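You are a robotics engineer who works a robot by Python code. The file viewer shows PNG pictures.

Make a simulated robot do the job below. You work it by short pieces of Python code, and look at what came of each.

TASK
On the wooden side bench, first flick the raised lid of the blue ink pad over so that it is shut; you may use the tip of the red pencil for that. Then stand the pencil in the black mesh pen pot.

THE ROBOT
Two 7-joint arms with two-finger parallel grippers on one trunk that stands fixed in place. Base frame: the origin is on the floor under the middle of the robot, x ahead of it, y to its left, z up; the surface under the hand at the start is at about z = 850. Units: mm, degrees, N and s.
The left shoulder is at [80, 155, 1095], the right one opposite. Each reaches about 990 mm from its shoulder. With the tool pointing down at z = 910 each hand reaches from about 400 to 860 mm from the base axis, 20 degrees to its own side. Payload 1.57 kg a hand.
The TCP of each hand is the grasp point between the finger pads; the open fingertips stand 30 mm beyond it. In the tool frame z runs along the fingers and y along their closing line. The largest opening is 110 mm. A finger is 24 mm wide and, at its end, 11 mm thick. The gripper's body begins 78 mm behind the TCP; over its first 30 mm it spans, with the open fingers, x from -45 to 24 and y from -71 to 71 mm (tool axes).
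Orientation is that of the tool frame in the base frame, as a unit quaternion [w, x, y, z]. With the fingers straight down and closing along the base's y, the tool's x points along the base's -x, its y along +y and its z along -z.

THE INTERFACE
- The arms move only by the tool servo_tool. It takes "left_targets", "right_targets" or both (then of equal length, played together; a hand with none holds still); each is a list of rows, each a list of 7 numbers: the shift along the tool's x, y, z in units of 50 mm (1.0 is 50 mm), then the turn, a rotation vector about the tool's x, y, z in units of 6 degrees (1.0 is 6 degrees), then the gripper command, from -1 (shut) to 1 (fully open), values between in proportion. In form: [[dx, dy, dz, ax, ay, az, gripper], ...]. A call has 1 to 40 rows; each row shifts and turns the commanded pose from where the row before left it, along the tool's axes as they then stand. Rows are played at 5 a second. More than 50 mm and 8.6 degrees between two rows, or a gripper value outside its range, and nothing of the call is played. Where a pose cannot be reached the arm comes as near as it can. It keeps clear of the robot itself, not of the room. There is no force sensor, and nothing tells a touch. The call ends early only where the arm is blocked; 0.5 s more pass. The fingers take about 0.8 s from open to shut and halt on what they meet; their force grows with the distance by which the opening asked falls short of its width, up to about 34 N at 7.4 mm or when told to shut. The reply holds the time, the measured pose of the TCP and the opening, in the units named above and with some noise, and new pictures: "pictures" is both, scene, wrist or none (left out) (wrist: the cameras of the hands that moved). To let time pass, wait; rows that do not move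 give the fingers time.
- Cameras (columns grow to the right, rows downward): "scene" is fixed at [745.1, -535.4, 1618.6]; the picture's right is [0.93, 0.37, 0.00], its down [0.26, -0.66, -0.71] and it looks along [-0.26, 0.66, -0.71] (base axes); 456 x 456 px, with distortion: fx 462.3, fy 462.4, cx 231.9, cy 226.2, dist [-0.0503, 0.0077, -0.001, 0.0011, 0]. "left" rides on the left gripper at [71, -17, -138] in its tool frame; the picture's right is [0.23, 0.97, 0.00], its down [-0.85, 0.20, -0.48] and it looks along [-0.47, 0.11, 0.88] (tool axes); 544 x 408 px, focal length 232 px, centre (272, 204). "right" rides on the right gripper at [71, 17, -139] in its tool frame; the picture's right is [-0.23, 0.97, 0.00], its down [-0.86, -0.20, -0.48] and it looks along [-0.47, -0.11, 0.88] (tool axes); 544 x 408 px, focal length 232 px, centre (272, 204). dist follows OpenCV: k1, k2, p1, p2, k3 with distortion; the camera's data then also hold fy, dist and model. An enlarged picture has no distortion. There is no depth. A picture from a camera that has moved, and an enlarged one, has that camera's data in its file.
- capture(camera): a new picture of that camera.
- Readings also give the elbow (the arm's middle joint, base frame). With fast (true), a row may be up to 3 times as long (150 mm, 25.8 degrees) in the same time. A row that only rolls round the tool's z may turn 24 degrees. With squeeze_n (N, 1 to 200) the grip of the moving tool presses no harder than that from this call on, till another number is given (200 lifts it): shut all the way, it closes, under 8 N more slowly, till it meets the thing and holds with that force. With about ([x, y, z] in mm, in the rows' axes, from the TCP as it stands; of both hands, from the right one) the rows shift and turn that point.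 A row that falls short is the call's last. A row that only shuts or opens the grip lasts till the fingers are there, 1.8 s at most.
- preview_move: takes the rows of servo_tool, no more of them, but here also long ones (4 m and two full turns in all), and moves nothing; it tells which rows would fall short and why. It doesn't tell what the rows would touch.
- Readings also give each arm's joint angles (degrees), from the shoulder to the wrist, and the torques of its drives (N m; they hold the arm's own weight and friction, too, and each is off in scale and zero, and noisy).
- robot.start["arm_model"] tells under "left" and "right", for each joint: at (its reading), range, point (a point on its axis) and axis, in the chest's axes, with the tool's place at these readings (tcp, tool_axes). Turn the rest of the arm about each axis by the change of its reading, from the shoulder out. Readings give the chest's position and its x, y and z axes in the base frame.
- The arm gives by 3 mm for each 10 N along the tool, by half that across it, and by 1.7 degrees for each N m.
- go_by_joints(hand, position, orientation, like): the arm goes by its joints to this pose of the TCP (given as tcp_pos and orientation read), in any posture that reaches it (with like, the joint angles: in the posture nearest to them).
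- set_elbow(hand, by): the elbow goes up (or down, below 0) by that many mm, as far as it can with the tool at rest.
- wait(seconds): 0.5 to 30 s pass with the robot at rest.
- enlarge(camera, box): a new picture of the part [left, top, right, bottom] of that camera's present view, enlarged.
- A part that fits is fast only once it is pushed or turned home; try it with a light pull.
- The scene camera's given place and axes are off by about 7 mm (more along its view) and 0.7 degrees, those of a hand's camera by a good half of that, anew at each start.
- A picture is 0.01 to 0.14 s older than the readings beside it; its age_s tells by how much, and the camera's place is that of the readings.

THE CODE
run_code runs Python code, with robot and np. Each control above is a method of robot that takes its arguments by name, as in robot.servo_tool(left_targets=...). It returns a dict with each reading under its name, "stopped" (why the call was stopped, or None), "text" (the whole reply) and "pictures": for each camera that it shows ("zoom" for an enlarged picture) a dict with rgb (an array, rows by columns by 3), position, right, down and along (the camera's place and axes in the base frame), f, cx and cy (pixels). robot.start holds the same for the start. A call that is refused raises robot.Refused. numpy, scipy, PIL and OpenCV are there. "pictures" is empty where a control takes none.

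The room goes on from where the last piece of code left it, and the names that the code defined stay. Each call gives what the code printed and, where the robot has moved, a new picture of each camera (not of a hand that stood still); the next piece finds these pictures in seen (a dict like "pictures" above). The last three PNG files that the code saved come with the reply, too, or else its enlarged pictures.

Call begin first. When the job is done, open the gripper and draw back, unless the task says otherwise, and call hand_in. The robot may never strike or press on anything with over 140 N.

Request:
begin()

```text
The code runs in /workdir/runs/start0.
t: 0.0
left_tcp_pos: [568.6, 232.1, 1264.5]
left_orientation: [-0.001, -0.001, 1.0, 0.0]
left_opening: 109.9
left_joint angles: [-3.1, 15.1, -5.9, 72.7, -7.6, 91.8, -2.9]
left_joint torques: [-2.06, -16.66, 1.71, -7.74, 0.03, 0.06, -0.01]
left_elbow: [218.3, 205.4, 1463.8]
right_tcp_pos: [579.7, -199.4, 1159.1]
right_orientation: [0.0, 0.0, 1.0, 0.0]
right_opening: 110.0
right_joint angles: [-5.0, 16.7, -5.5, 88.1, -7.8, 75.2, 1.7]
right_joint torques: [-2.92, -16.48, -0.23, -8.22, 0.08, 0.08, 0.02]
right_elbow: [230.1, -202.0, 1457.5]
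chest position: [83.2, 0.1, 1095.6]
chest axes: [[1.0, -0.0004, -0.0031], [0.0004, 1.0, -0.0001], [0.0031, 0.0001, 1.0]]
at 0 s; pictures: scene, right, left
```

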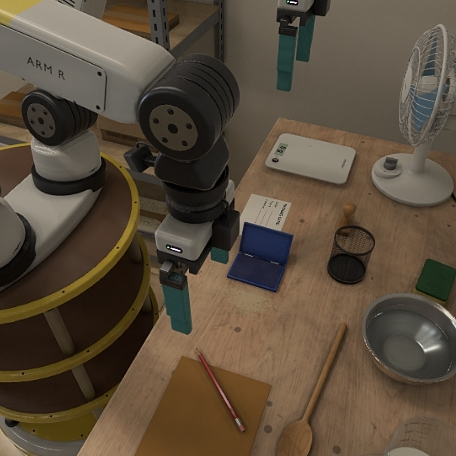

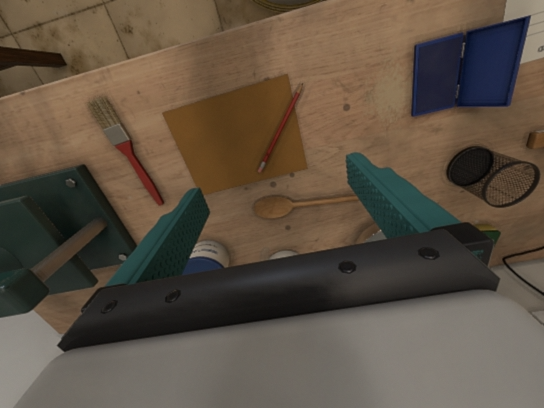

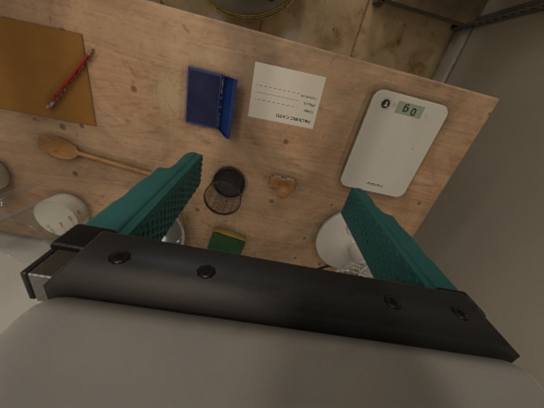

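```python
import numpy as np, cv2
from PIL import Image
print(robot.start.keys())
for k,v in robot.start['pictures'].items():
    print(k,{a:(b if a!='rgb' else b.shape) for a,b in v.items()})
print(robot.start['arm_model'])
z1=robot.enlarge(camera='scene',box=[210,190,330,310])
z2=robot.enlarge(camera='scene',box=[160,330,280,450])
z3=robot.enlarge(camera='right',box=[400,0,544,144])
print(z1['text'])
print({a:(b if a!='rgb' else b.shape) for a,b in z1['pictures']['zoom'].items()})
```

```text
dict_keys(['stopped', 'text', 't', 'left_tcp_pos', 'left_orientation', 'left_opening', 'left_joint angles', 'left_joint torques', 'left_elbow', 'right_tcp_pos', 'right_orientation', 'right_opening', 'right_joint angles', 'right_joint torques', 'right_elbow', 'chest position', 'chest axes', 'pictures', 'arm_model'])
scene {'position': array([ 745.1, -535.4, 1618.6]), 'right': array([0.9305, 0.3663, 0.    ]), 'down': array([ 0.2589, -0.6578, -0.7072]), 'along': array([-0.259 ,  0.6581, -0.707 ]), 'f': 462.3, 'cx': 231.9, 'cy': 226.2, 'fy': 462.4, 'dist': array([-0.0503,  0.0077, -0.001 ,  0.0011,  0.    ]), 'model': 'radial', 'age_s': 0.023, 'rgb': (456, 456, 3)}
right {'position': array([ 506.3, -182.8, 1299.1]), 'right': array([2.264e-01, 9.740e-01, 4.000e-04]), 'down': array([ 0.8552, -0.1989,  0.4786]), 'along': array([ 0.4663, -0.1081, -0.878 ]), 'f': 232.3, 'cx': 272.0, 'cy': 204.0, 'age_s': 0.033, 'rgb': (408, 544, 3)}
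left {'position': array([ 496.1,  215. , 1402.1]), 'right': array([-2.265e-01,  9.740e-01, -5.000e-04]), 'down': array([0.8553, 0.1991, 0.4783]), 'along': array([ 0.466 ,  0.1079, -0.8782]), 'f': 232.3, 'cx': 272.0, 'cy': 204.0, 'age_s': 0.015, 'rgb': (408, 544, 3)}
{'left': {'at': [-3.14, 15.09, -5.91, 72.66, -7.62, 91.77, -2.87], 'range': [[-129.0, 129.0], [-84.0, 118.0], [-147.0, 147.0], [2.0, 147.0], [-164.0, 164.0], [-115.0, 115.0], [-172.0, 172.0]], 'point': [[-2.9, 131.0, -147.7], [-3.4, 154.9, 0.4], [26.8, 171.4, 112.9], [134.6, 210.0, 365.4], [244.0, 220.6, 407.6], [480.1, 232.3, 416.1], [480.5, 232.3, 346.1]], 'axis': [[-0.0031, 0.1592, 0.9872], [0.0552, 0.9858, -0.1588], [-0.257, -0.1397, -0.9563], [-0.0444, 0.9902, -0.1327], [-0.9981, -0.0496, -0.0362], [-0.0497, 0.9988, -0.0002], [-0.0053, 0.0, 1.0]], 'slides': [False, False, False, False, False, False, False], 'tcp': [481.4, 232.4, 173.1], 'tool_axes': [[-1.0, 0.0004, -0.0053], [0.0004, 1.0, 0.0], [0.0053, 0.0, -1.0]]}, 'right': {'at': [-5.02, 16.69, -5.53, 88.15, -7.84, 75.19, 1.74], 'range': [[-129.0, 129.0], [-84.0, 118.0], [-147.0, 147.0], [2.0, 147.0], [-164.0, 164.0], [-115.0, 115.0], [-172.0, 172.0]], 'point': [[-2.9, -131.2, -147.7], [-3.4, -155.1, 0.4], [29.9, -170.1, 112.2], [144.6, -203.9, 362.3], [262.0, -205.7, 371.4], [490.9, -198.8, 312.2], [491.3, -198.8, 242.2]], 'axis': [[0.0031, 0.1594, -0.9872], [-0.088, 0.9834, 0.1585], [0.2831, -0.1278, 0.9505], [0.0045, 0.9912, 0.132], [0.9677, 0.0289, -0.2504], [-0.0299, 0.9996, -0.0001], [0.0055, 0.0001, -1.0]], 'slides': [False, False, False, False, False, False, False], 'tcp': [492.2, -198.8, 69.2], 'tool_axes': [[-1.0, 0.0005, -0.0055], [0.0005, 1.0, 0.0001], [0.0055, 0.0001, -1.0]]}}
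3.79 times; it has an f, cx and cy of its own
{'position': array([ 745.1, -535.4, 1618.6]), 'right': array([0.9305, 0.3663, 0.    ]), 'down': array([ 0.2589, -0.6578, -0.7072]), 'along': array([-0.259 ,  0.6581, -0.707 ]), 'f': 1750.8, 'cx': 83.1, 'cy': 137.2, 'age_s': 0.023, 'rgb': (456, 456, 3)}
at 0 s; pictures: 002_zoom.png, 003_zoom.png, 004_zoom.png
```

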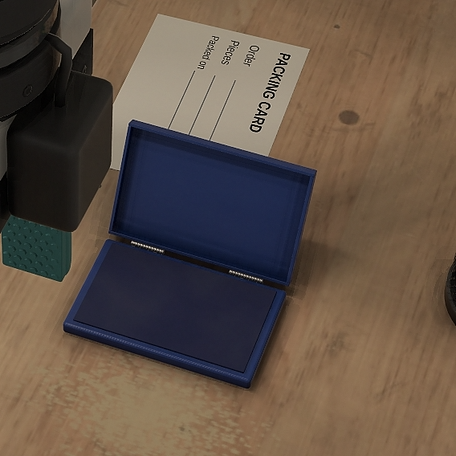

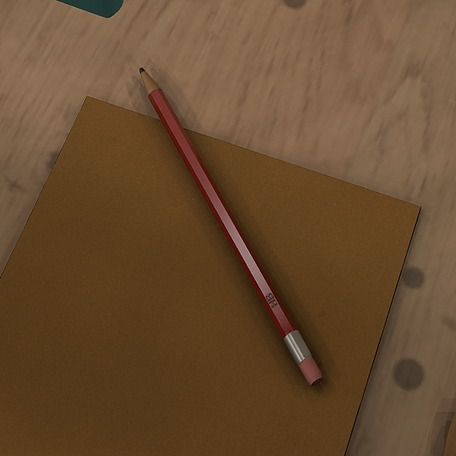

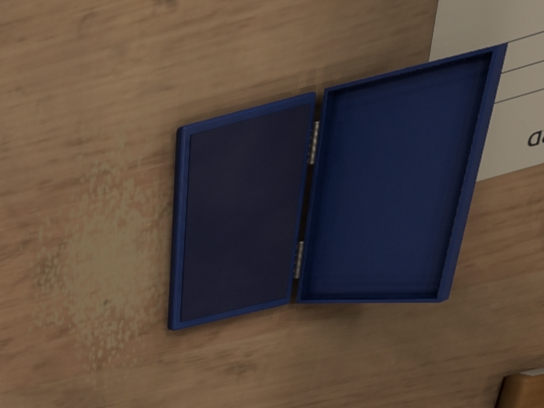

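```python
from scipy.spatial.transform import Rotation as Rot
def ray(p,u,v):
    if 'dist' in p:
        K=np.array([[p['f'],0,p['cx']],[0,p.get('fy',p['f']),p['cy']],[0,0,1]])
        x,y=cv2.undistortPoints(np.array([[[u,v]]],float),K,np.array(p['dist']))[0,0]
    else:
        x,y=(u-p['cx'])/p['f'],(v-p['cy'])/p['f']
    d=x*np.array(p['right'])+y*np.array(p['down'])+np.array(p['along'])
    return np.array(p['position'],float),d/np.linalg.norm(d)
def onz(p,u,v,z):
    o,d=ray(p,u,v); return o+d*(z-o[2])/d[2]
def tri(*obs):
    A=np.zeros((3,3));b=np.zeros(3);R=[]
    for p,u,v in obs:
        o,d=ray(p,u,v);M=np.eye(3)-np.outer(d,d);A+=M;b+=M@o;R.append((o,M))
    X=np.linalg.solve(A,b)
    return X.round(1),[round(float(np.linalg.norm(M@(X-o))),1) for o,M in R]
def proj(p,X):
    d=np.array(X,float)-p['position']
    x,y=d@p['right']/(d@p['along']),d@p['down']/(d@p['along'])
    if 'dist' in p:
        k1,k2,p1,p2,k3=p['dist'];r2=x*x+y*y;s=1+k1*r2+k2*r2*r2
        x,y=x*s+2*p1*x*y+p2*(r2+2*x*x),y*s+p1*(r2+2*y*y)+2*p2*x*y
    return np.array([p['cx']+p['f']*x,p['cy']+p.get('fy',p['f'])*y])
Zs_pad=z1['pictures']['zoom'];Zs_pen=z2['pictures']['zoom'];Zr_pad=z3['pictures']['zoom']
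Zl_pad=robot.enlarge(camera='left',box=[160,50,280,150])['pictures']['zoom']
Zr_pen=robot.enlarge(camera='right',box=[210,70,350,180])['pictures']['zoom']
Zl_pen=robot.enlarge(camera='left',box=[10,30,130,120])['pictures']['zoom']
```

```text
at 0 s; pictures: 005_zoom.png, 006_zoom.png, 007_zoom.png
```

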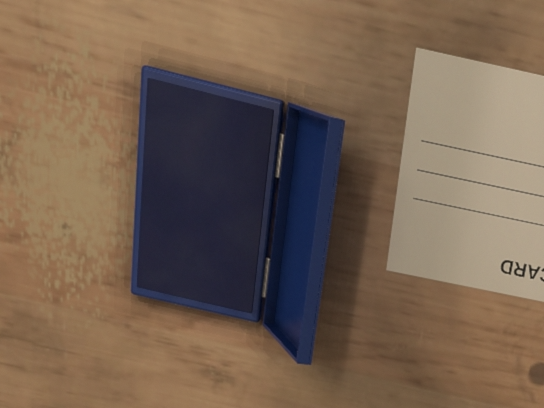

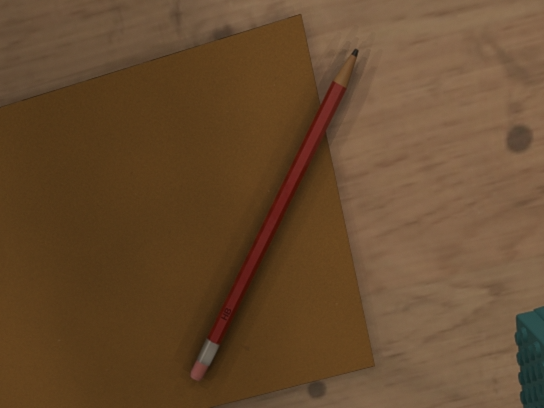

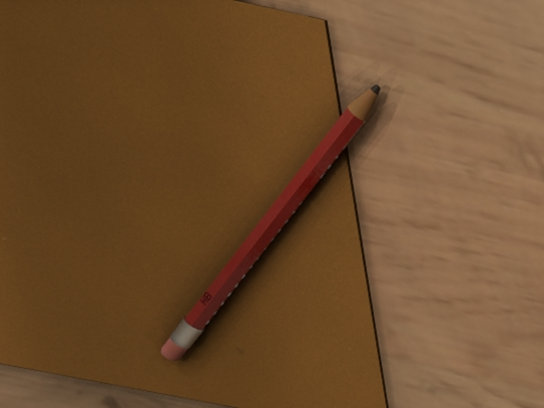

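```python
Zl_pot=robot.enlarge(camera='left',box=[180,145,310,235])['pictures']['zoom']
Zr_pot=robot.enlarge(camera='right',box=[424,120,544,220])['pictures']['zoom']
Zs_pot=robot.enlarge(camera='scene',box=[300,190,400,290])['pictures']['zoom']
```

```text
at 0 s; pictures: 008_zoom.png, 009_zoom.png, 010_zoom.png
```

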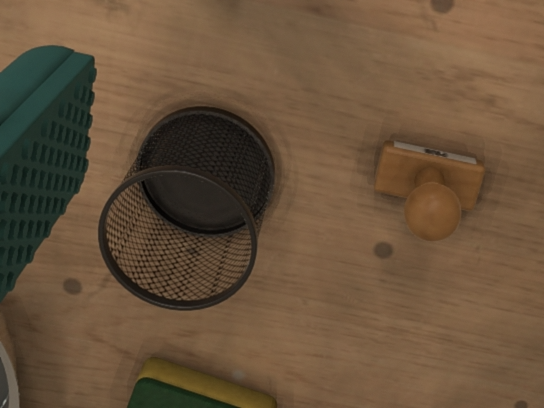

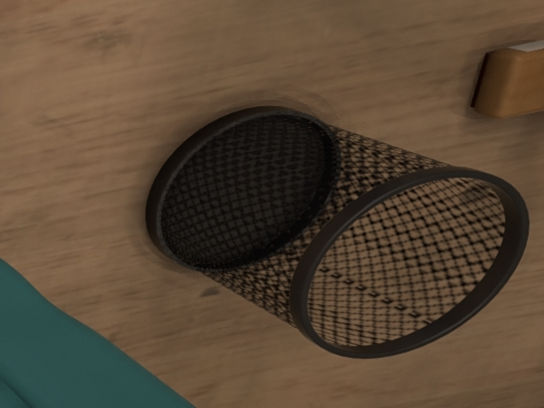

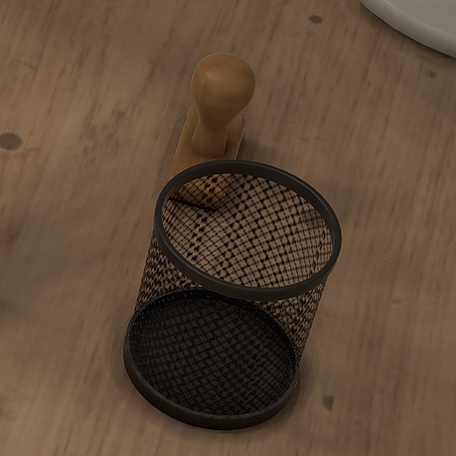

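```python
print('pencil tip',tri((Zs_pen,141,69),(Zr_pen,357,49),(Zl_pen,378,86)))
print('pencil end',tri((Zs_pen,316,382),(Zr_pen,196,378),(Zl_pen,168,355)))
print('env corner near',tri((Zs_pen,86,96),(Zr_pen,301,14),(Zl_pen,326,20)))
print('env corner far',tri((Zs_pen,420,207),(Zr_pen,374,365)))
print('pad front near top',tri((Zs_pad,64,322),(Zr_pad,183,126),(Zl_pad,145,66)))
print('pad front far top',tri((Zs_pad,250,379),(Zr_pad,176,329),(Zl_pad,133,293)))
print('pad back near top',tri((Zs_pad,108,240),(Zr_pad,316,92),(Zl_pad,283,101)))
print('pad back far top',tri((Zs_pad,286,290),(Zr_pad,291,303),(Zl_pad,259,320)))
print('lid top near inner',tri((Zs_pad,130,123),(Zr_pad,494,47),(Zl_pad,330,118)))
print('lid top far inner',tri((Zs_pad,316,175),(Zr_pad,438,301),(Zl_pad,298,362)))
print('lid top near outer',tri((Zs_pad,131,119),(Zr_pad,507,43),(Zl_pad,345,120)))
print('lid top far outer',tri((Zs_pad,317,170),(Zr_pad,449,299),(Zl_pad,312,364)))
print('hinge near',tri((Zs_pad,147,246),(Zr_pad,314,143),(Zl_pad,280,155)))
print('hinge far',tri((Zs_pad,246,275),(Zr_pad,299,260),(Zl_pad,266,277)))
print('pot rim c',tri((Zl_pot,178,238),(Zr_pot,410,263),(Zs_pot,248,230)))
print('pot base c',tri((Zl_pot,205,171),(Zr_pot,243,188),(Zs_pot,212,358)))
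print('stamp knob',tri((Zl_pot,433,211),(Zs_pot,223,84)))
```

```text
pencil tip (array([ 525. , -139.4,  852.2]), [7.4, 6.4, 3.1])
pencil end (array([ 661.8, -251.2,  854.4]), [8.6, 6.4, 3.8])
env corner near (array([ 505.1, -161.2,  847.6]), [7.5, 6.2, 3.3])
env corner far (array([ 676.7, -154.5,  847. ]), [7.4, 7.4])
pad front near top (array([512. ,  45.1, 853. ]), [7.8, 6.3, 2.9])
pad front far top (array([621.8,  45.5, 855.2]), [9.2, 7.0, 3.5])
pad back near top (array([512.1, 113.8, 852.5]), [8.8, 7.5, 2.4])
pad back far top (array([621.3, 114.3, 854.8]), [9.5, 7.3, 2.9])
lid top near inner (array([511.8, 146.7, 917.8]), [7.9, 6.3, 2.6])
lid top far inner (array([622.3, 147.2, 918.1]), [8.7, 6.6, 3.2])
lid top near outer (array([511.1, 152.9, 915.9]), [8.9, 7.0, 2.8])
lid top far outer (array([622.1, 153.6, 916.5]), [9.6, 7.1, 3.3])
hinge near (array([536.3, 115.5, 854.9]), [8.8, 7.0, 2.9])
hinge far (array([597.1, 115.5, 855.6]), [9.3, 6.9, 3.3])
pot rim c (array([745.7, 159.6, 943.3]), [4.1, 7.6, 10.6])
pot base c (array([745.8, 159.6, 853.3]), [4.2, 7.8, 10.6])
stamp knob (array([716.4, 292.4, 900. ]), [7.2, 7.2])
at 0 s; pictures: none, as the robot has not moved
```

```python
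state={'last':robot.start}
grip={'left':1.0,'right':1.0}
def q2R(q): return Rot.from_quat([q[1],q[2],q[3],q[0]]).as_matrix()
def R2q(R):
    q=Rot.from_matrix(R).as_quat(); return [q[3],q[0],q[1],q[2]]
def pose(h,r=None):
    r=r or state['last']; return np.array(r[h+'_tcp_pos'],float),q2R(r[h+'_orientation'])
def mkrows(p0,R0,way,g,step=30,astep=6):
    rows=[]
    for p1,R1 in way:
        p1=np.array(p1,float)
        rv=Rot.from_matrix(R0.T@R1).as_rotvec()
        n=max(1,int(np.ceil(max(np.linalg.norm(p1-p0)/step,np.degrees(np.linalg.norm(rv))/astep))))
        R=R0.copy()
        for i in range(n):
            d=R.T@((p1-p0)/n)
            rows.append([*(d/50),*(np.degrees(rv/n)/6),g])
            R=R@Rot.from_rotvec(rv/n).as_matrix()
        p0,R0=p1,R1
    return [[float(x) for x in r] for r in rows]
def report(h,r,tgt=None):
    p,R=pose(h,r)
    s=f"{h} t={r['t']} p={p} open={r[h+'_opening']} joints={r[h+'_joint angles']} stopped={r['stopped']}"
    if tgt is not None:
        s+=f" err={np.round(p-tgt[0],1)} aerr={np.degrees(Rot.from_matrix(tgt[1].T@R).magnitude()):.2f}"
    print(s)
def move(h,way,g=None,step=30,astep=6,pictures='none',**kw):
    if g is not None: grip[h]=g
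    p0,R0=pose(h)
    rows=mkrows(p0,R0,way,grip[h],step,astep)
    while rows:
        part,rows=rows[:40],rows[40:]
        a={h+'_targets':part}
        if pictures!='none' and not rows: a['pictures']=pictures
        r=robot.servo_tool(**a,**kw); state['last']=r
        if r['stopped']: break
    report(h,r,(np.array(way[-1][0],float),way[-1][1]))
    return r
def preview(h,way,step=45,astep=8):
    p0,R0=pose(h)
    rows=mkrows(p0,R0,way,grip[h],step,astep)
    if len(rows)>40: rows=mkrows(p0,R0,way,grip[h],1e4,400)
    r=robot.preview_move(**{h+'_targets':rows}); print(len(rows),r['text']); return r
Rdown=np.array([[-1,0,0],[0,1,0],[0,0,-1.]])
def ori(yaw,tilt=0):
    # tilt>0: fingers swing toward the tool's -x side (forward when yaw=0)
    return Rot.from_euler('z',yaw,degrees=True).as_matrix()@Rdown@Rot.from_euler('y',-tilt,degrees=True).as_matrix()
print(ori(0,30).round(2))
print('hand cams only')
print('pencil tip',tri((Zr_pen,357,49),(Zl_pen,378,86)))
print('pencil end',tri((Zr_pen,196,378),(Zl_pen,168,355)))
print('env corner near',tri((Zr_pen,301,14),(Zl_pen,326,20)))
print('lid top near outer',tri((Zr_pad,507,43),(Zl_pad,345,120)))
print('lid top far outer',tri((Zr_pad,449,299),(Zl_pad,312,364)))
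print('hinge near',tri((Zr_pad,314,143),(Zl_pad,280,155)))
r=move('right',[([622,-219,1000],ori(-39))],g=0.0,pictures='both')
V1=r['pictures']['right'];r1=r
```

```text
[[-0.87  0.    0.5 ]
 [ 0.    1.    0.  ]
 [-0.5   0.   -0.87]]
hand cams only
pencil tip (array([ 526.9, -134.3,  861.7]), [0.5, 0.5])
pencil end (array([ 662.1, -244.2,  863.6]), [0.8, 0.8])
env corner near (array([ 507.7, -155.9,  856.7]), [0.4, 0.4])
lid top near outer (array([513.3, 155.1, 923.4]), [0.0, 0.0])
lid top far outer (array([623.1, 156.1, 923.9]), [0.0, 0.0])
hinge near (array([538.3, 117.9, 863.1]), [0.2, 0.2])
right t=2.5 p=[ 620.5 -216.  1000.9] open=54.8 joints=[-5.4, 30.3, -13.1, 94.2, -2.8, 55.1, 34.5] stopped=None err=[-1.5  3.   0.9] aerr=0.31
at 2 s; pictures: scene, right
```

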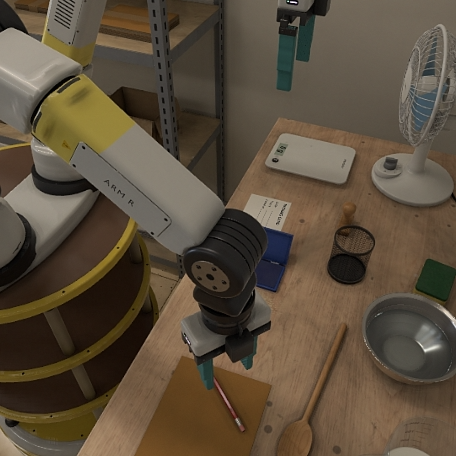

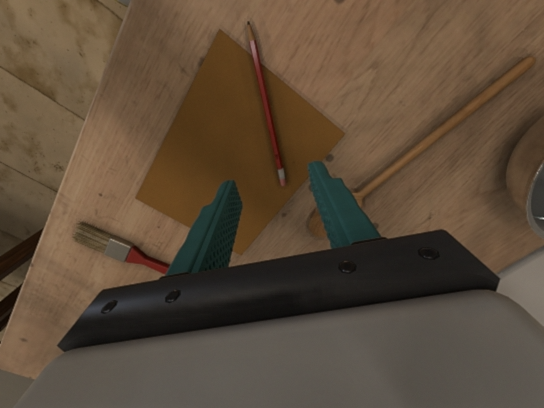

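```python
r=robot.wait(seconds=0.5);state['last']=r;report('right',r)
r=move('right',[([650,-130,960],ori(-39))])
r=robot.wait(seconds=0.5);state['last']=r;report('right',r)
V2=robot.capture(camera='right')['pictures']['right']
def zoomat(cam,V,X,w=100):
    u,v=proj(V,X);H,W=V['rgb'].shape[:2];h=w*H/W
    l=min(max(u-w/2,0),W-w);t=min(max(v-h/2,0),H-h)
    return robot.enlarge(camera=cam,box=[int(l),int(t),int(l+w),int(t+h)])['pictures']['zoom']
A2=zoomat('right',V2,[590,-188,860],260)
r=move('right',[([540,-270,960],ori(-39))])
r=robot.wait(seconds=0.5);state['last']=r;report('right',r)
V3=robot.capture(camera='right')['pictures']['right']
A3=zoomat('right',V3,[590,-188,860],260)
Image.fromarray(A2['rgb']).resize((1088,816),Image.LANCZOS).save('a2.png')
Image.fromarray(A3['rgb']).resize((1088,816),Image.LANCZOS).save('a3.png')
```

```text
right t=3.0 p=[ 620.6 -216.  1000.9] open=54.8 joints=[-5.4, 30.3, -13.1, 94.2, -2.8, 55.1, 34.5] stopped=None
right t=4.2 p=[ 652.2 -130.6  959.3] open=54.8 joints=[-12.4, 38.4, -12.1, 89.7, -2.3, 53.0, 43.4] stopped=None err=[ 2.2 -0.6 -0.7] aerr=0.42
right t=4.7 p=[ 652.1 -130.7  959.5] open=54.8 joints=[-12.3, 38.4, -12.1, 89.8, -2.3, 52.8, 43.2] stopped=None
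right t=6.4 p=[ 543.  -273.1  958.6] open=54.8 joints=[0.1, 24.5, -15.0, 110.5, -4.0, 43.4, 28.2] stopped=None err=[ 3.  -3.1 -1.4] aerr=0.15
right t=6.9 p=[ 543.2 -272.8  958.6] open=54.8 joints=[0.0, 24.6, -15.1, 110.4, -4.1, 43.5, 28.4] stopped=None
at 7 s; pictures: scene, right, a2.png, a3.png
```

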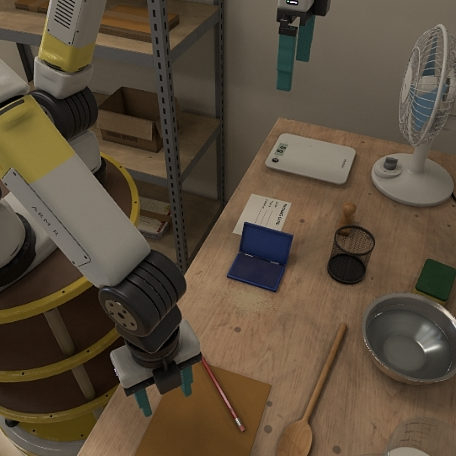

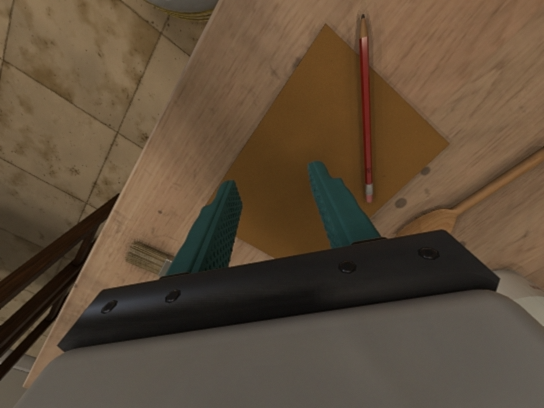

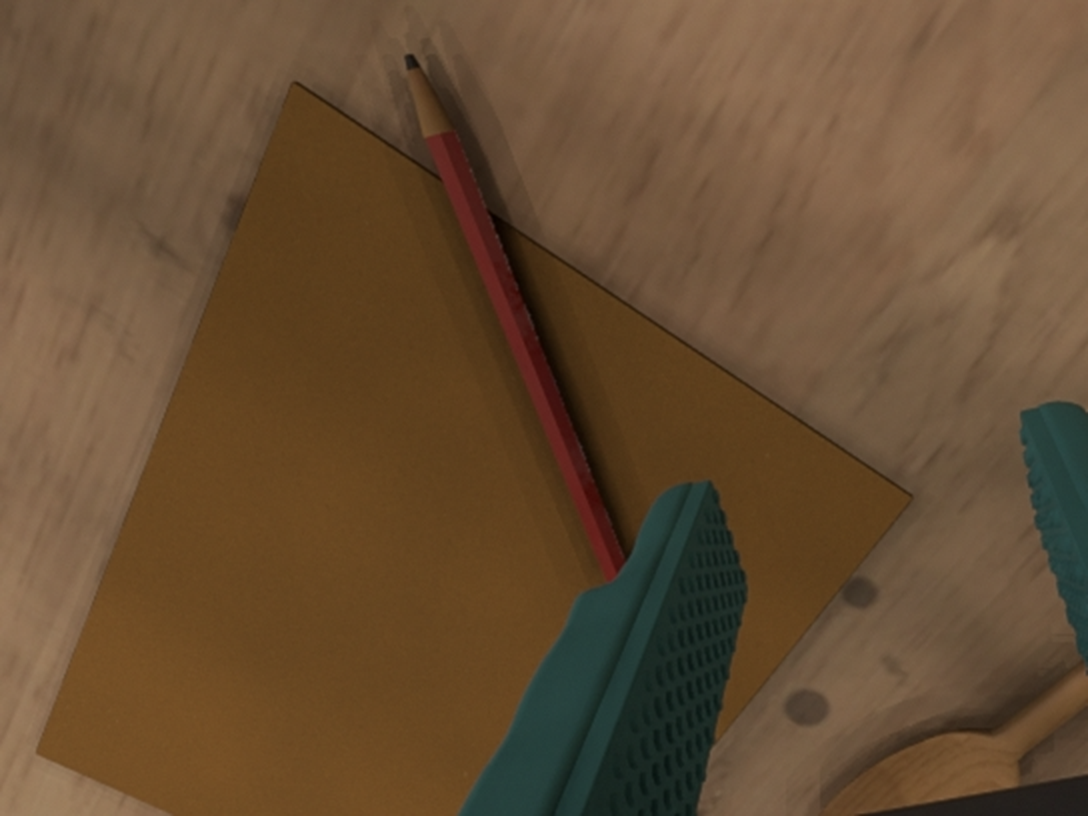

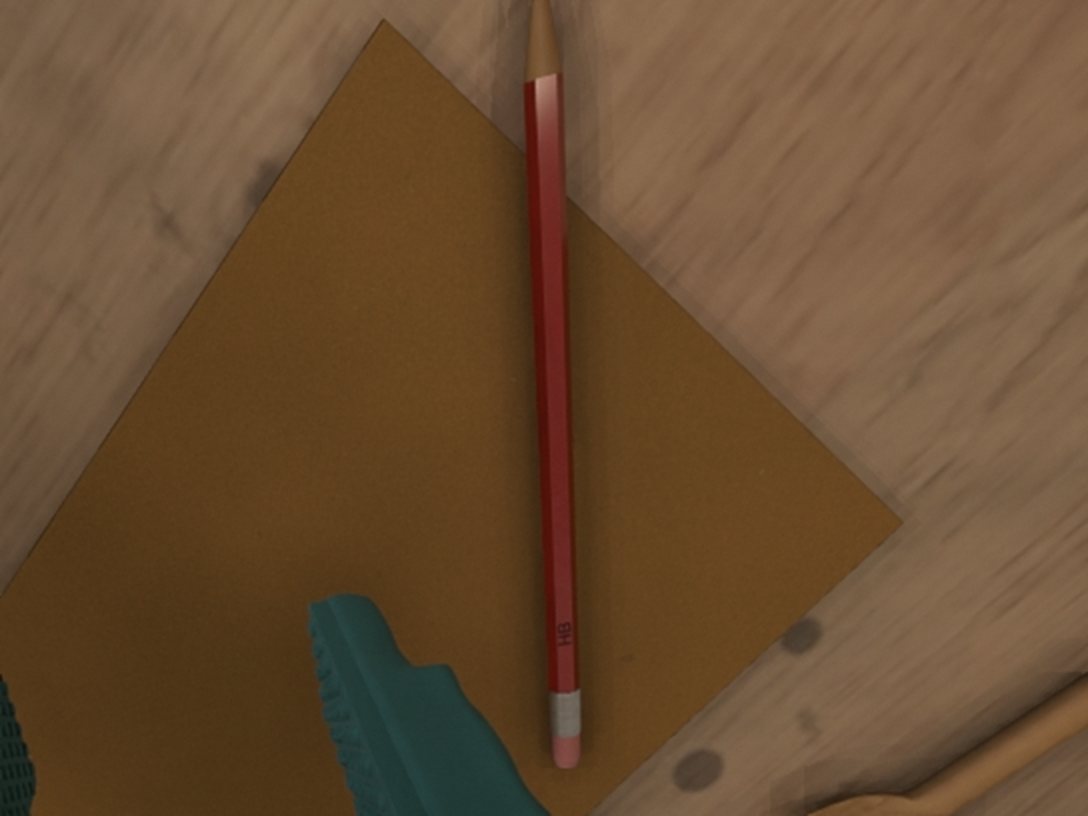

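```python
def h2(u,v): return ((u+.5)/2-.5,(v+.5)/2-.5)
print('corner near',tri((A2,*h2(295,82)),(A3,*h2(384,19))))
print('corner far',tri((A2,*h2(913,494)),(A3,*h2(903,522))))
print('knot1',tri((A2,*h2(860,592)),(A3,*h2(801,636))))
print('knot2',tri((A2,*h2(807,707)),(A3,*h2(698,770))))
print('cone base',tri((A2,*h2(440,135)),(A3,*h2(544,77))))
print('tip',tri((A2,*h2(409,55)),(V3,363.5,14),(V1,248.5,22)))
print('end',tri((A3,*h2(566,767)),(V1,283,186),(Zr_pen,196,378)))
print('corner near',tri((A2,*h2(295,82)),(A3,*h2(384,19)),(Zr_pen,301,14)))
print('corner far',tri((A2,*h2(913,494)),(A3,*h2(903,522)),(Zr_pen,374,365)))
print('knot2',tri((A2,*h2(807,707)),(A3,*h2(698,770))), 'knot1',tri((A2,*h2(860,592)),(A3,*h2(801,636)),(Zr_pen,317,389)))
for z in (855,858,861):
    print(z,onz(A3,*h2(566,767),z).round(1),onz(A3,*h2(544,77),z).round(1),onz(A2,*h2(409,55),z).round(1))
print(np.linalg.norm(onz(A3,*h2(538,400),858)-onz(A3,*h2(572,400),858)))
```

```text
corner near (array([ 508.8, -156.8,  856.1]), [0.7, 0.7])
corner far (array([ 679.8, -150.4,  857.3]), [1.3, 1.3])
knot1 (array([ 687. , -183.7,  855.8]), [0.9, 0.9])
knot2 (array([ 698.6, -225.7,  855.8]), [0.9, 0.9])
cone base (array([ 540.5, -145.3,  861.5]), [0.6, 0.6])
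tip (array([ 528.2, -135.2,  861.7]), [0.7, 0.9, 0.6])
end (array([ 659.5, -245. ,  869.5]), [1.6, 0.2, 1.7])
corner near (array([ 508.2, -156.5,  855.7]), [0.2, 1.3, 1.2])
corner far (array([ 679. , -150.1,  857.8]), [0.8, 1.8, 1.1])
knot2 (array([ 698.6, -225.7,  855.8]), [0.9, 0.9]) knot1 (array([ 686. , -183.1,  856.6]), [0.4, 1.6, 1.3])
855 [ 669.8 -248.6  855. ] [ 542.2 -143.7  855. ] [ 525.6 -136.3  855. ]
858 [ 667.6 -248.2  858. ] [ 541.6 -144.6  858. ] [ 526.6 -135.5  858. ]
861 [ 665.5 -247.8  861. ] [ 541.1 -145.5  861. ] [ 527.6 -134.7  861. ]
7.940135165866712
at 7 s; pictures: none, as the robot has not moved
```

```python
tip0=np.array([528,-135,861.]);end0=np.array([665.5,-247.8,861.])
ax=(end0-tip0)/np.linalg.norm(end0-tip0)
G=tip0+ax*132;print(G)
Rg=ori(-39.4)
def setgrip(h,g,**kw):
    grip[h]=g
    r=robot.servo_tool(**{h+'_targets':[[0,0,0,0,0,0,g]]},**kw);state['last']=r;report(h,r);return r
def save2(Z,name,s=2):
    H,W=Z['rgb'].shape[:2]
    Image.fromarray(Z['rgb']).resize((W*s,H*s),Image.LANCZOS).save(name)
r=move('right',[([G[0],G[1],945],Rg)],g=1.0)
r=move('right',[([G[0],G[1],945],Rg)])
F1=robot.enlarge(camera='right',box=[170,110,370,260])['pictures']['zoom'];pF1=pose('right');oF1=r['right_opening']
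r=setgrip('right',-0.6)
r=robot.wait(seconds=0.5);state['last']=r
F2=robot.enlarge(camera='right',box=[220,130,320,205])['pictures']['zoom'];pF2=pose('right');oF2=r['right_opening']
save2(F1,'f1.png');save2(F2,'f2.png');print(oF1,oF2)
```

```text
[ 630.05315029 -218.72069347  861.        ]
right t=8.2 p=[ 629.2 -217.6  947.6] open=109.4 joints=[-4.4, 35.5, -13.1, 95.0, -2.0, 49.0, 34.2] stopped=None err=[-0.9  1.1  2.6] aerr=0.27
right t=8.7 p=[ 629.2 -217.6  945.2] open=109.4 joints=[-4.3, 35.6, -13.0, 95.2, -2.0, 48.6, 34.1] stopped=None err=[-0.9  1.1  0.2] aerr=0.27
right t=10.3 p=[ 627.9 -218.4  945.8] open=21.8 joints=[-4.2, 35.6, -13.0, 95.4, -1.9, 48.4, 34.1] stopped=None
109.4 21.8
at 11 s; pictures: scene, right, f1.png, f2.png
```

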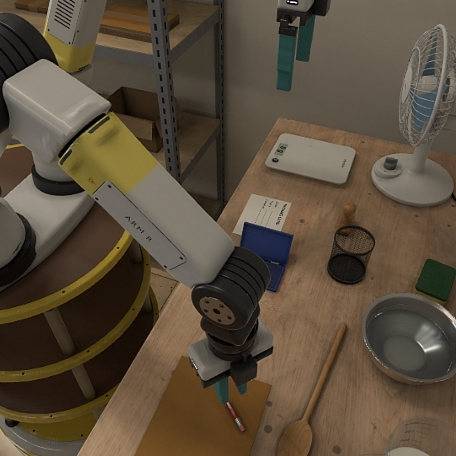

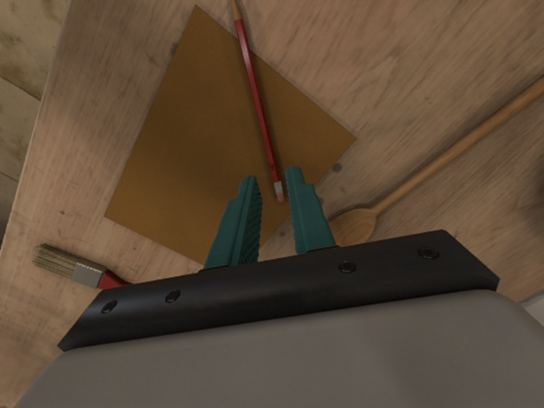

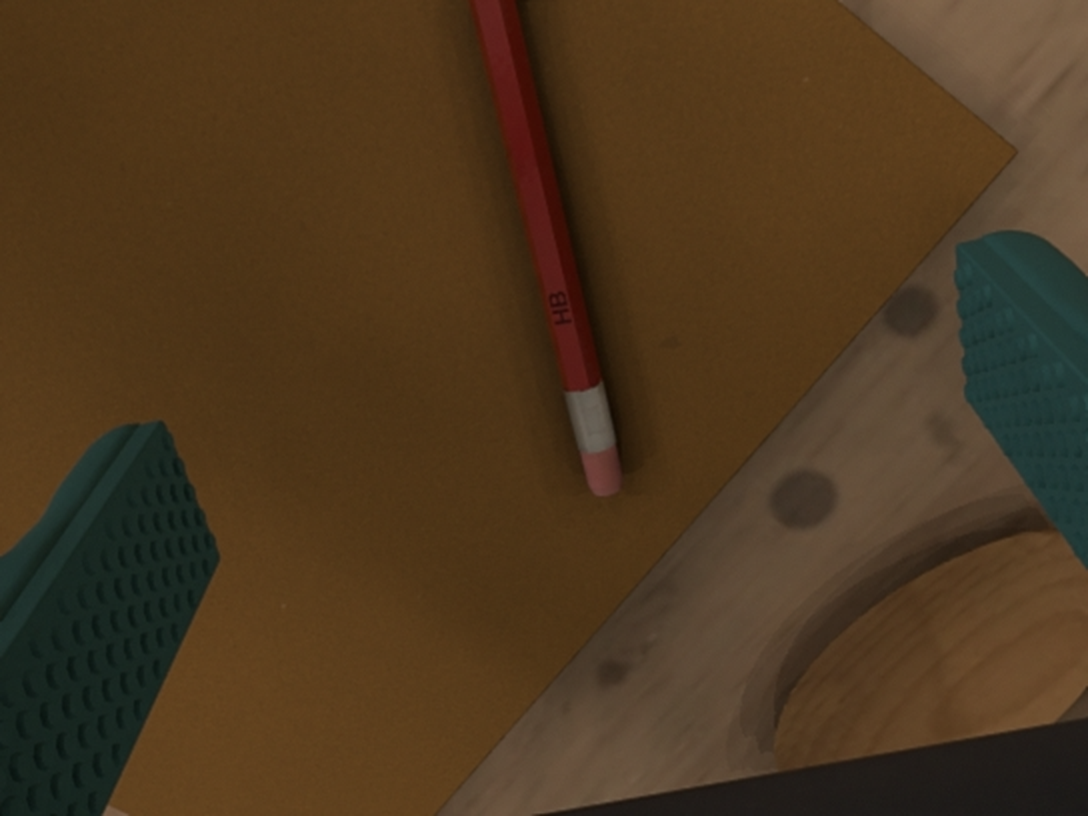

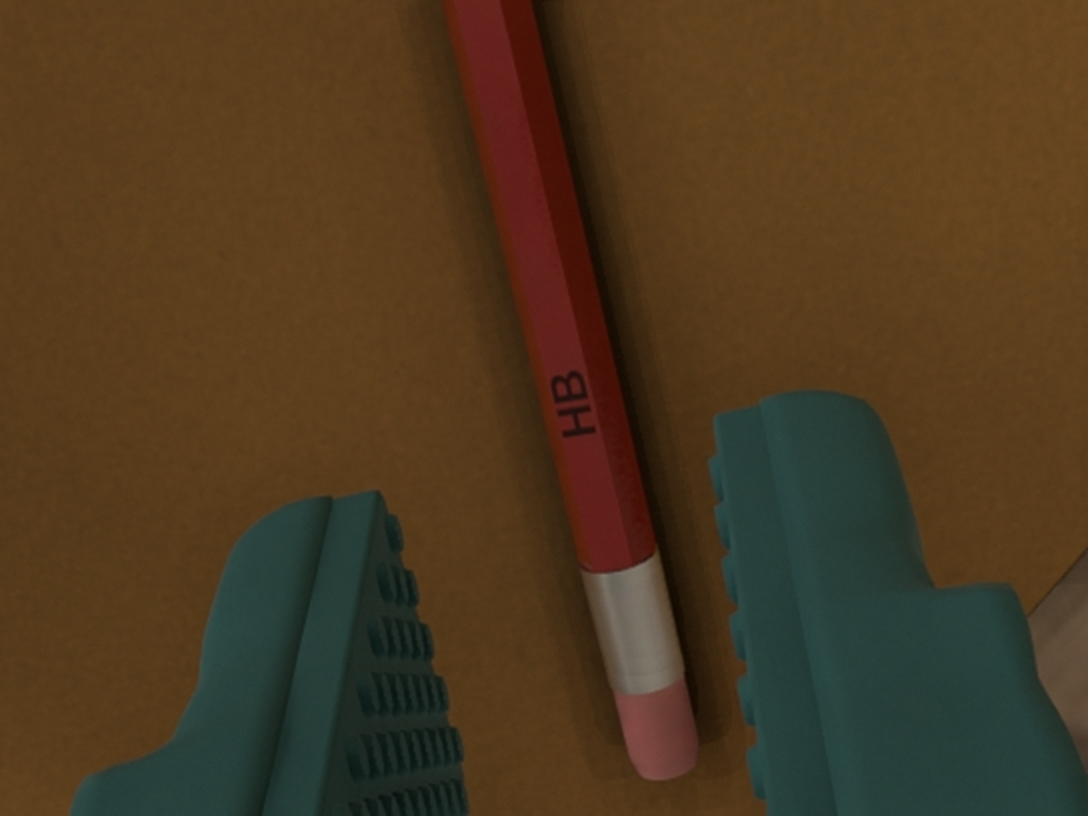

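```python
def intool(Z,P):
    p,R=P;Z=dict(Z);Z['position']=R.T@(Z['position']-p)
    for k in('right','down','along'):Z[k]=R.T@Z[k]
    return Z
T1=intool(F1,pF1);T2=intool(F2,pF2);print(T1['position'],T2['position'])
def sh(Z,dy):
    Z=dict(Z);Z['position']=Z['position']+np.array([0,dy,0]);return Z
# left finger in picture is at -y
print('L',tri((sh(T1,oF1/2),*h2(161,421)),(sh(T2,oF2/2),*h2(379,490))))
print('R',tri((sh(T1,-oF1/2),*h2(957,245)),(sh(T2,-oF2/2),*h2(714,416))))
for nm,u,v in(('L+',161,421),('L-',219,556),('R+',957,245),('R-',967,397)):
    print(nm,onz(T1,*h2(u,v),30).round(1))
print('LR open',tri((sh(T1,oF1/2+.7),*h2(161,421)),(sh(T1,-oF1/2-.7),*h2(957,245))),tri((sh(T1,oF1/2+.7),*h2(219,556)),(sh(T1,-oF1/2-.7),*h2(967,397))))
print('pencil',onz(F1,*h2(495,0),861).round(1),onz(F1,*h2(584,389),861).round(1),onz(F1,*h2(605,495),861).round(1))
print('pencil',onz(F2,*h2(489,0),861).round(1),onz(F2,*h2(619,564),861).round(1))
print('corner far',tri((A2,*h2(913,494)),(A3,*h2(903,522)),(F1,*h2(1018,152))))
```

```text
[  71.16221351   15.64180634 -138.62309787] [  70.75631329   16.58037549 -137.0893332 ]
L (array([13.4,  1.2, 19.4]), [0.3, 0.3])
R (array([10.7,  1.8, 26.7]), [0.3, 0.3])
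L+ [  9.2 -58.2  30. ]
L- [-14.5 -58.   30. ]
R+ [ 9.2 57.3 30. ]
R- [-13.8  57.   30. ]
LR open (array([11.7,  0.2, 23.1]), [0.0, 0.0]) (array([-11.1,   0.1,  23.9]), [0.3, 0.3])
pencil [ 591.9 -187.1  861. ] [ 646.5 -232.4  861. ] [ 664.  -247.8  861. ]
pencil [ 604.7 -198.7  861. ] [ 645.7 -232.8  861. ]
corner far (array([ 680. , -150.6,  857.1]), [1.5, 1.1, 0.5])
at 11 s; pictures: none, as the robot has not moved
```

```python
S0=robot.start['pictures']
print('fan base',onz(S0['scene'],412,182,860).round(), 'fan head', onz(S0['left'],345,240,860).round())
preview('right',[([600,-100,1080],ori(-10,20)),([610,165,1060],ori(15,60)),([610,60,1037],ori(15,60)),([780,170,1100],ori(20,65)),([780,170,990],ori(20,65))])
r=move('right',[([G[0],G[1],895],Rg)],step=15)
r=move('right',[([G[0],G[1],893],Rg)],step=15)
print(r['right_joint torques'])
Z=robot.enlarge(camera='right',box=[210,110,330,200])['pictures']['zoom'];save2(Z,'f1.png')
Z2=robot.enlarge(camera='scene',box=[190,370,270,450])['pictures']['zoom'];save2(Z2,'f2.png')
```

```text
fan base [841. 491. 860.] fan head [852. 515. 860.]
22 every row is in reach
right t=12.1 p=[ 628.8 -219.7  895.7] open=21.8 joints=[-3.3, 40.1, -12.9, 96.7, -1.5, 42.6, 34.1] stopped=None err=[-1.3 -1.   0.7] aerr=0.16
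right t=12.6 p=[ 628.7 -216.7  892.7] open=21.8 joints=[-3.4, 40.4, -12.8, 96.6, -1.4, 42.4, 34.2] stopped=None err=[-1.4  2.  -0.3] aerr=0.16
[-4.04, -22.29, -1.23, -7.11, 0.15, 0.0, 0.06]
at 13 s; pictures: scene, right, f1.png, f2.png
```

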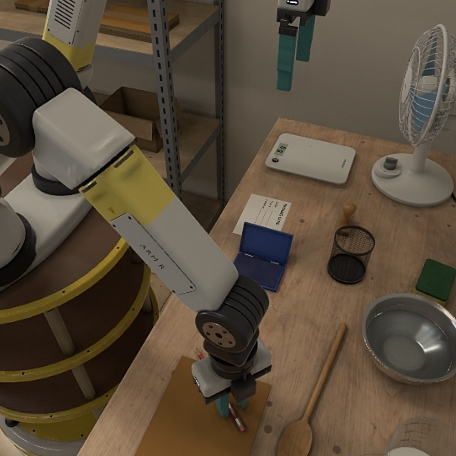

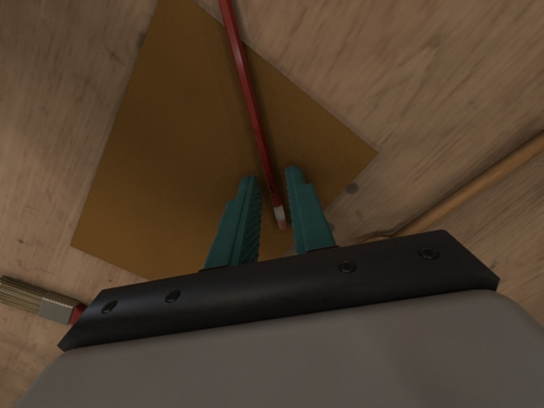

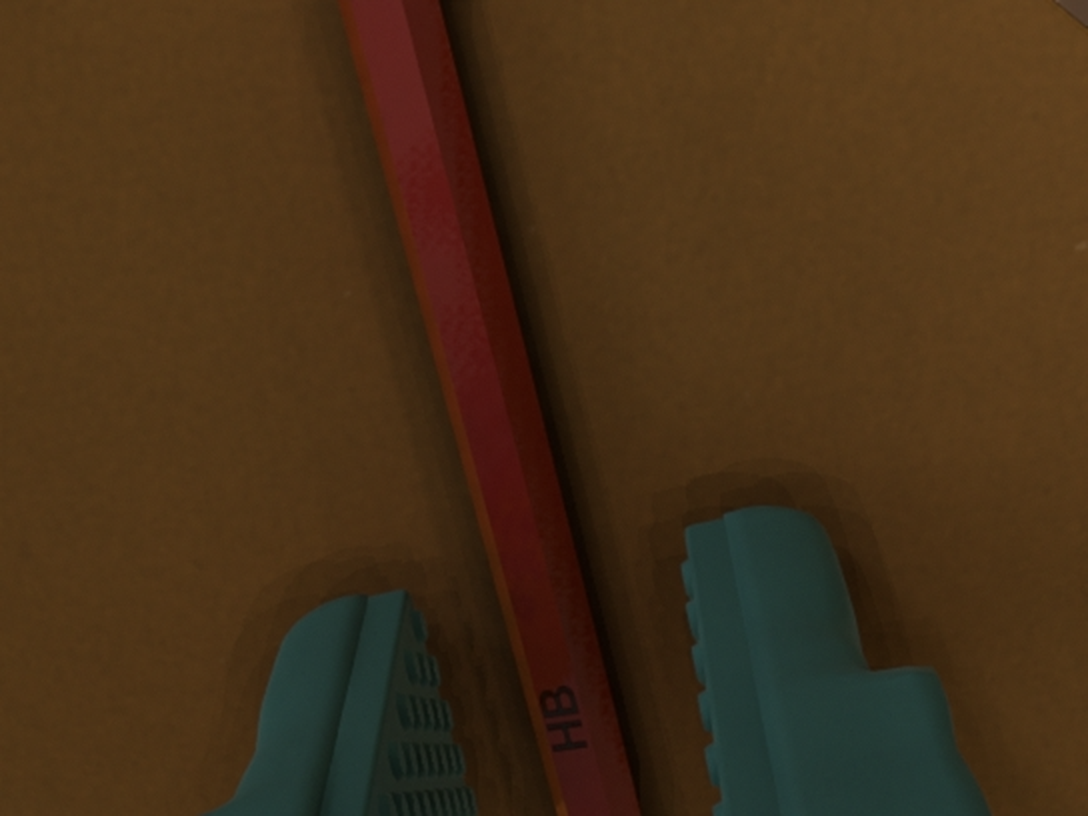

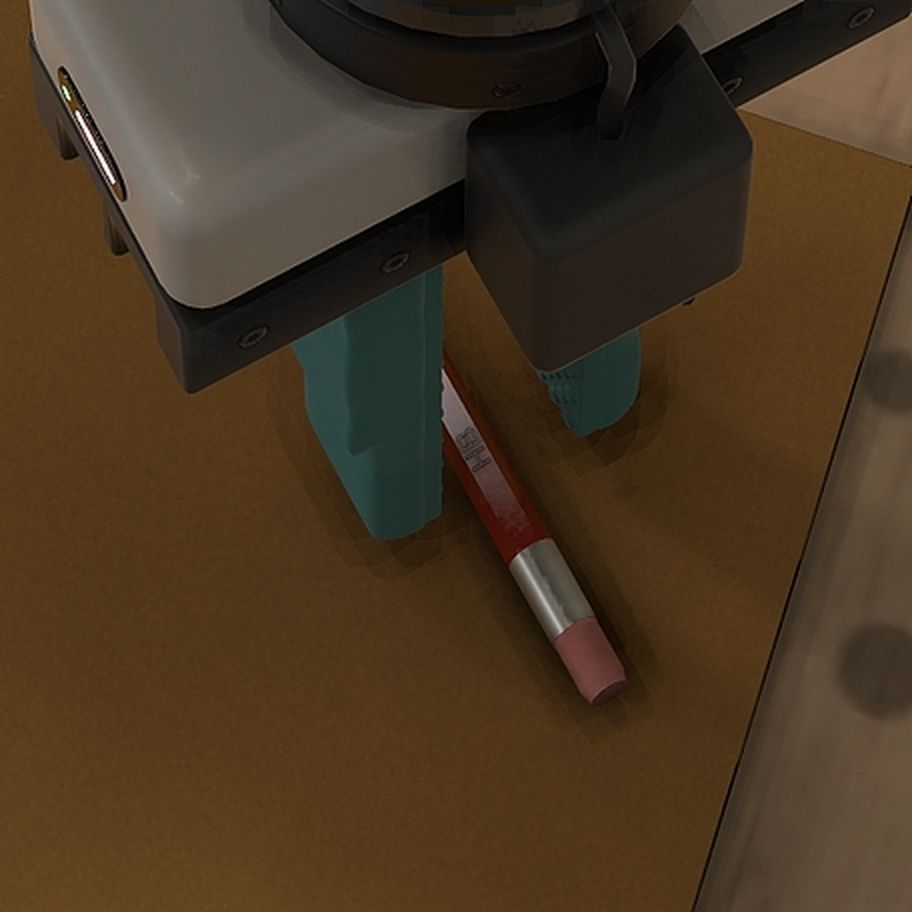

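```python
def raw(h,d,a=(0,0,0),**kw):
    r=robot.servo_tool(**{h+'_targets':[[*(float(x)/50 for x in d),*(float(x)/6 for x in a),grip[h]]]},**kw);state['last']=r;return r
zprev=pose('right')[0][2]
for i in range(5):
    r=raw('right',(0,0,1.5))
    print(r['right_tcp_pos'],r['right_joint torques'],r['stopped'])
    z=r['right_tcp_pos'][2]
    if zprev-z<0.5 or z<885.5: break
    zprev=z
Z=robot.enlarge(camera='right',box=[210,110,330,200])['pictures']['zoom'];save2(Z,'f1.png')
Z2=robot.enlarge(camera='scene',box=[190,370,270,450])['pictures']['zoom'];save2(Z2,'f2.png')
```

```text
[629.4, -216.7, 891.3] [-3.5, -22.24, -1.44, -6.82, 0.1, 0.03, -0.04] None
[628.4, -218.3, 889.0] [-3.1, -23.23, -1.55, -6.86, 0.1, 0.09, -0.05] None
[628.8, -216.8, 888.4] [-3.26, -21.98, -1.21, -6.92, 0.13, -0.01, -0.04] None
[628.9, -217.0, 886.1] [-3.46, -22.45, -1.48, -6.58, 0.13, 0.04, 0.0] None
[629.5, -217.5, 884.5] [-4.01, -22.48, -1.63, -6.51, 0.12, -0.01, 0.04] None
at 15 s; pictures: scene, right, f1.png, f2.png
```

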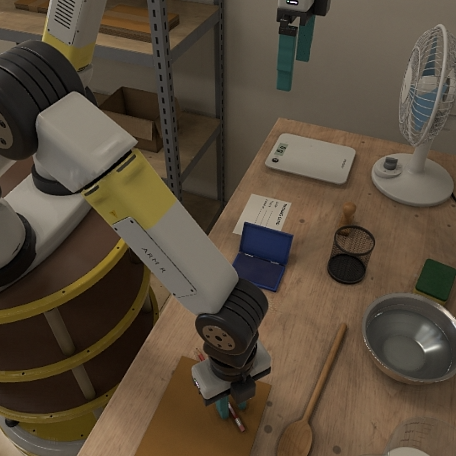

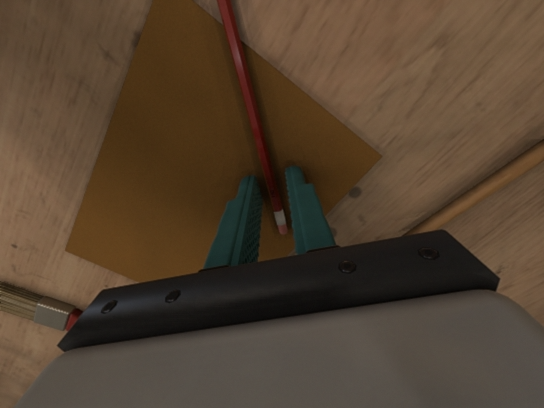

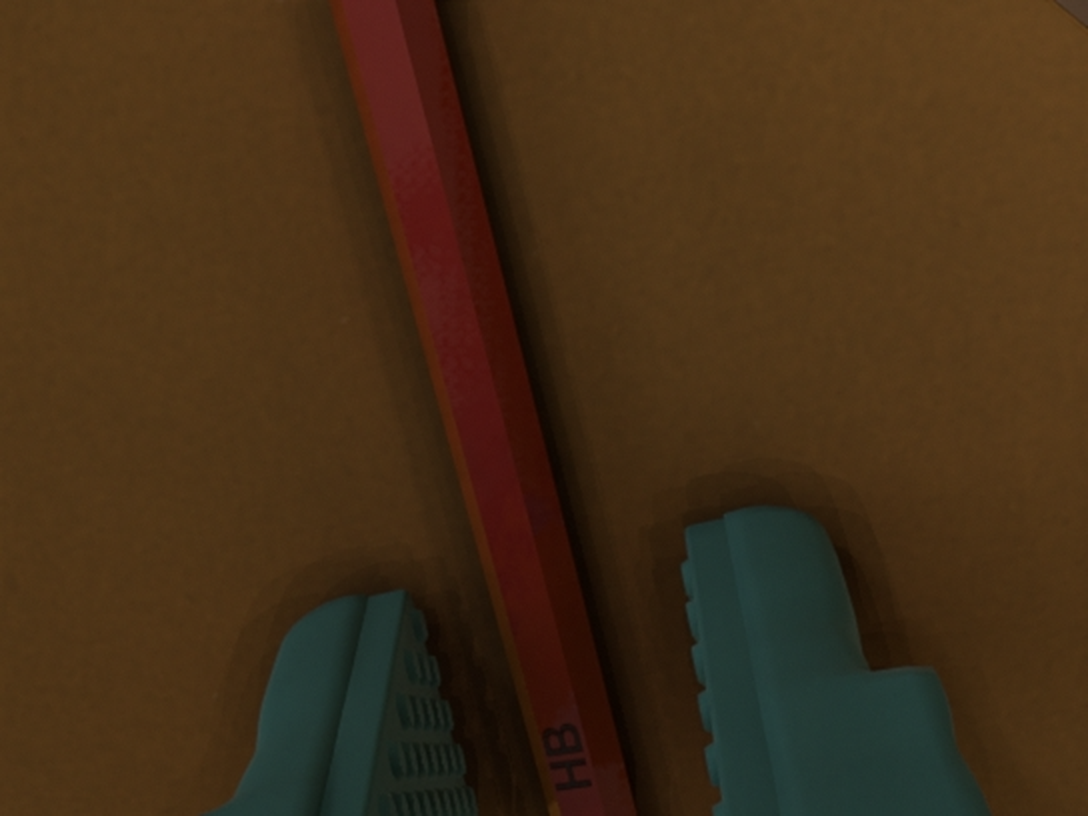

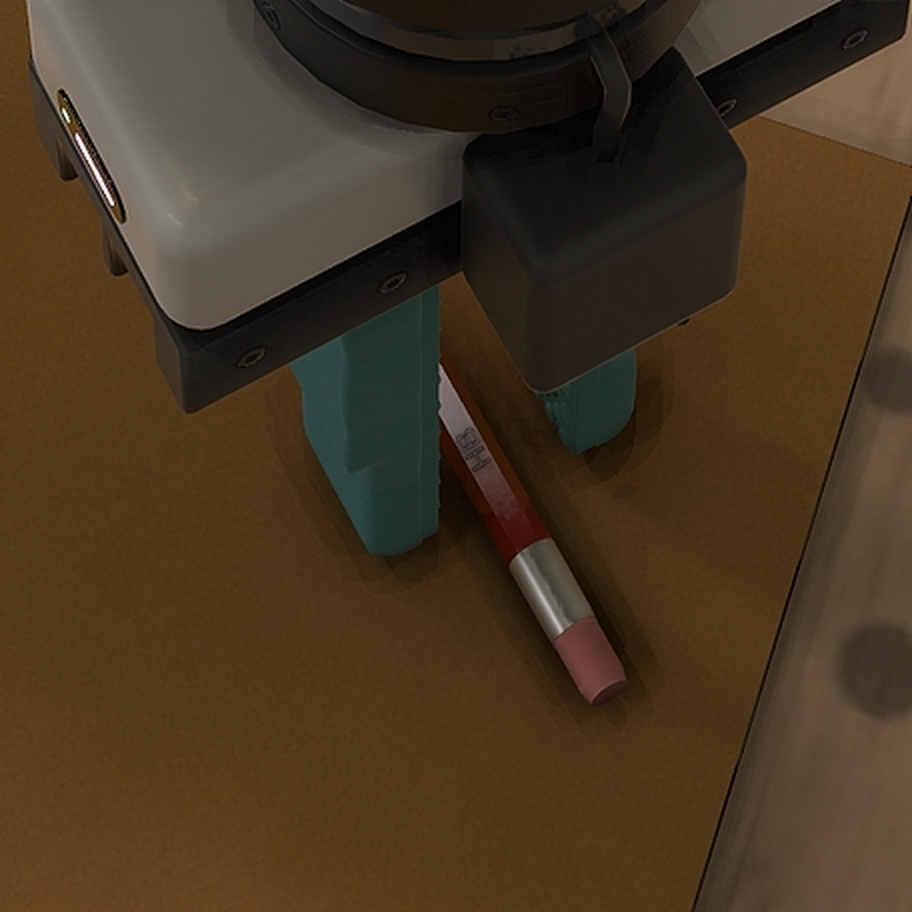

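```python
def patch():
    g=cv2.cvtColor(robot.enlarge(camera='right',box=[335,130,425,200])['pictures']['zoom']['rgb'],cv2.COLOR_RGB2GRAY).astype(np.float32)
    return cv2.GaussianBlur(g,(0,0),1.5)
def shift(a,b):
    w=np.eye(2,3,dtype=np.float32)
    _,w=cv2.findTransformECC(a,b,w,cv2.MOTION_TRANSLATION,(3,100,1e-6),None,5);return w[:,2].round(2)
a=patch()
for i in range(4):
    r=raw('right',(0,0,1.2))
    b=patch();s=shift(a,b);a=b
    print(r['right_tcp_pos'],r['right_joint torques'],s,r['stopped'])
    if np.linalg.norm(s)<2.0: break
Z=robot.enlarge(camera='right',box=[210,110,330,200])['pictures']['zoom'];save2(Z,'f1.png')
Z2=robot.enlarge(camera='scene',box=[190,370,270,450])['pictures']['zoom'];save2(Z2,'f2.png')
```

```text
[629.6, -217.2, 882.7] [-3.53, -22.86, -1.23, -6.75, 0.06, -0.02, 0.03] [6.4  2.37] None
[629.0, -217.4, 881.9] [-4.16, -22.42, -1.41, -6.43, 0.1, -0.01, 0.09] [0.1  6.78] None
[630.3, -217.0, 882.8] [-2.95, -22.28, -1.35, -6.22, 0.15, -0.2, -0.04] [ 0.63 -0.08] None
at 17 s; pictures: scene, right, f1.png, f2.png
```

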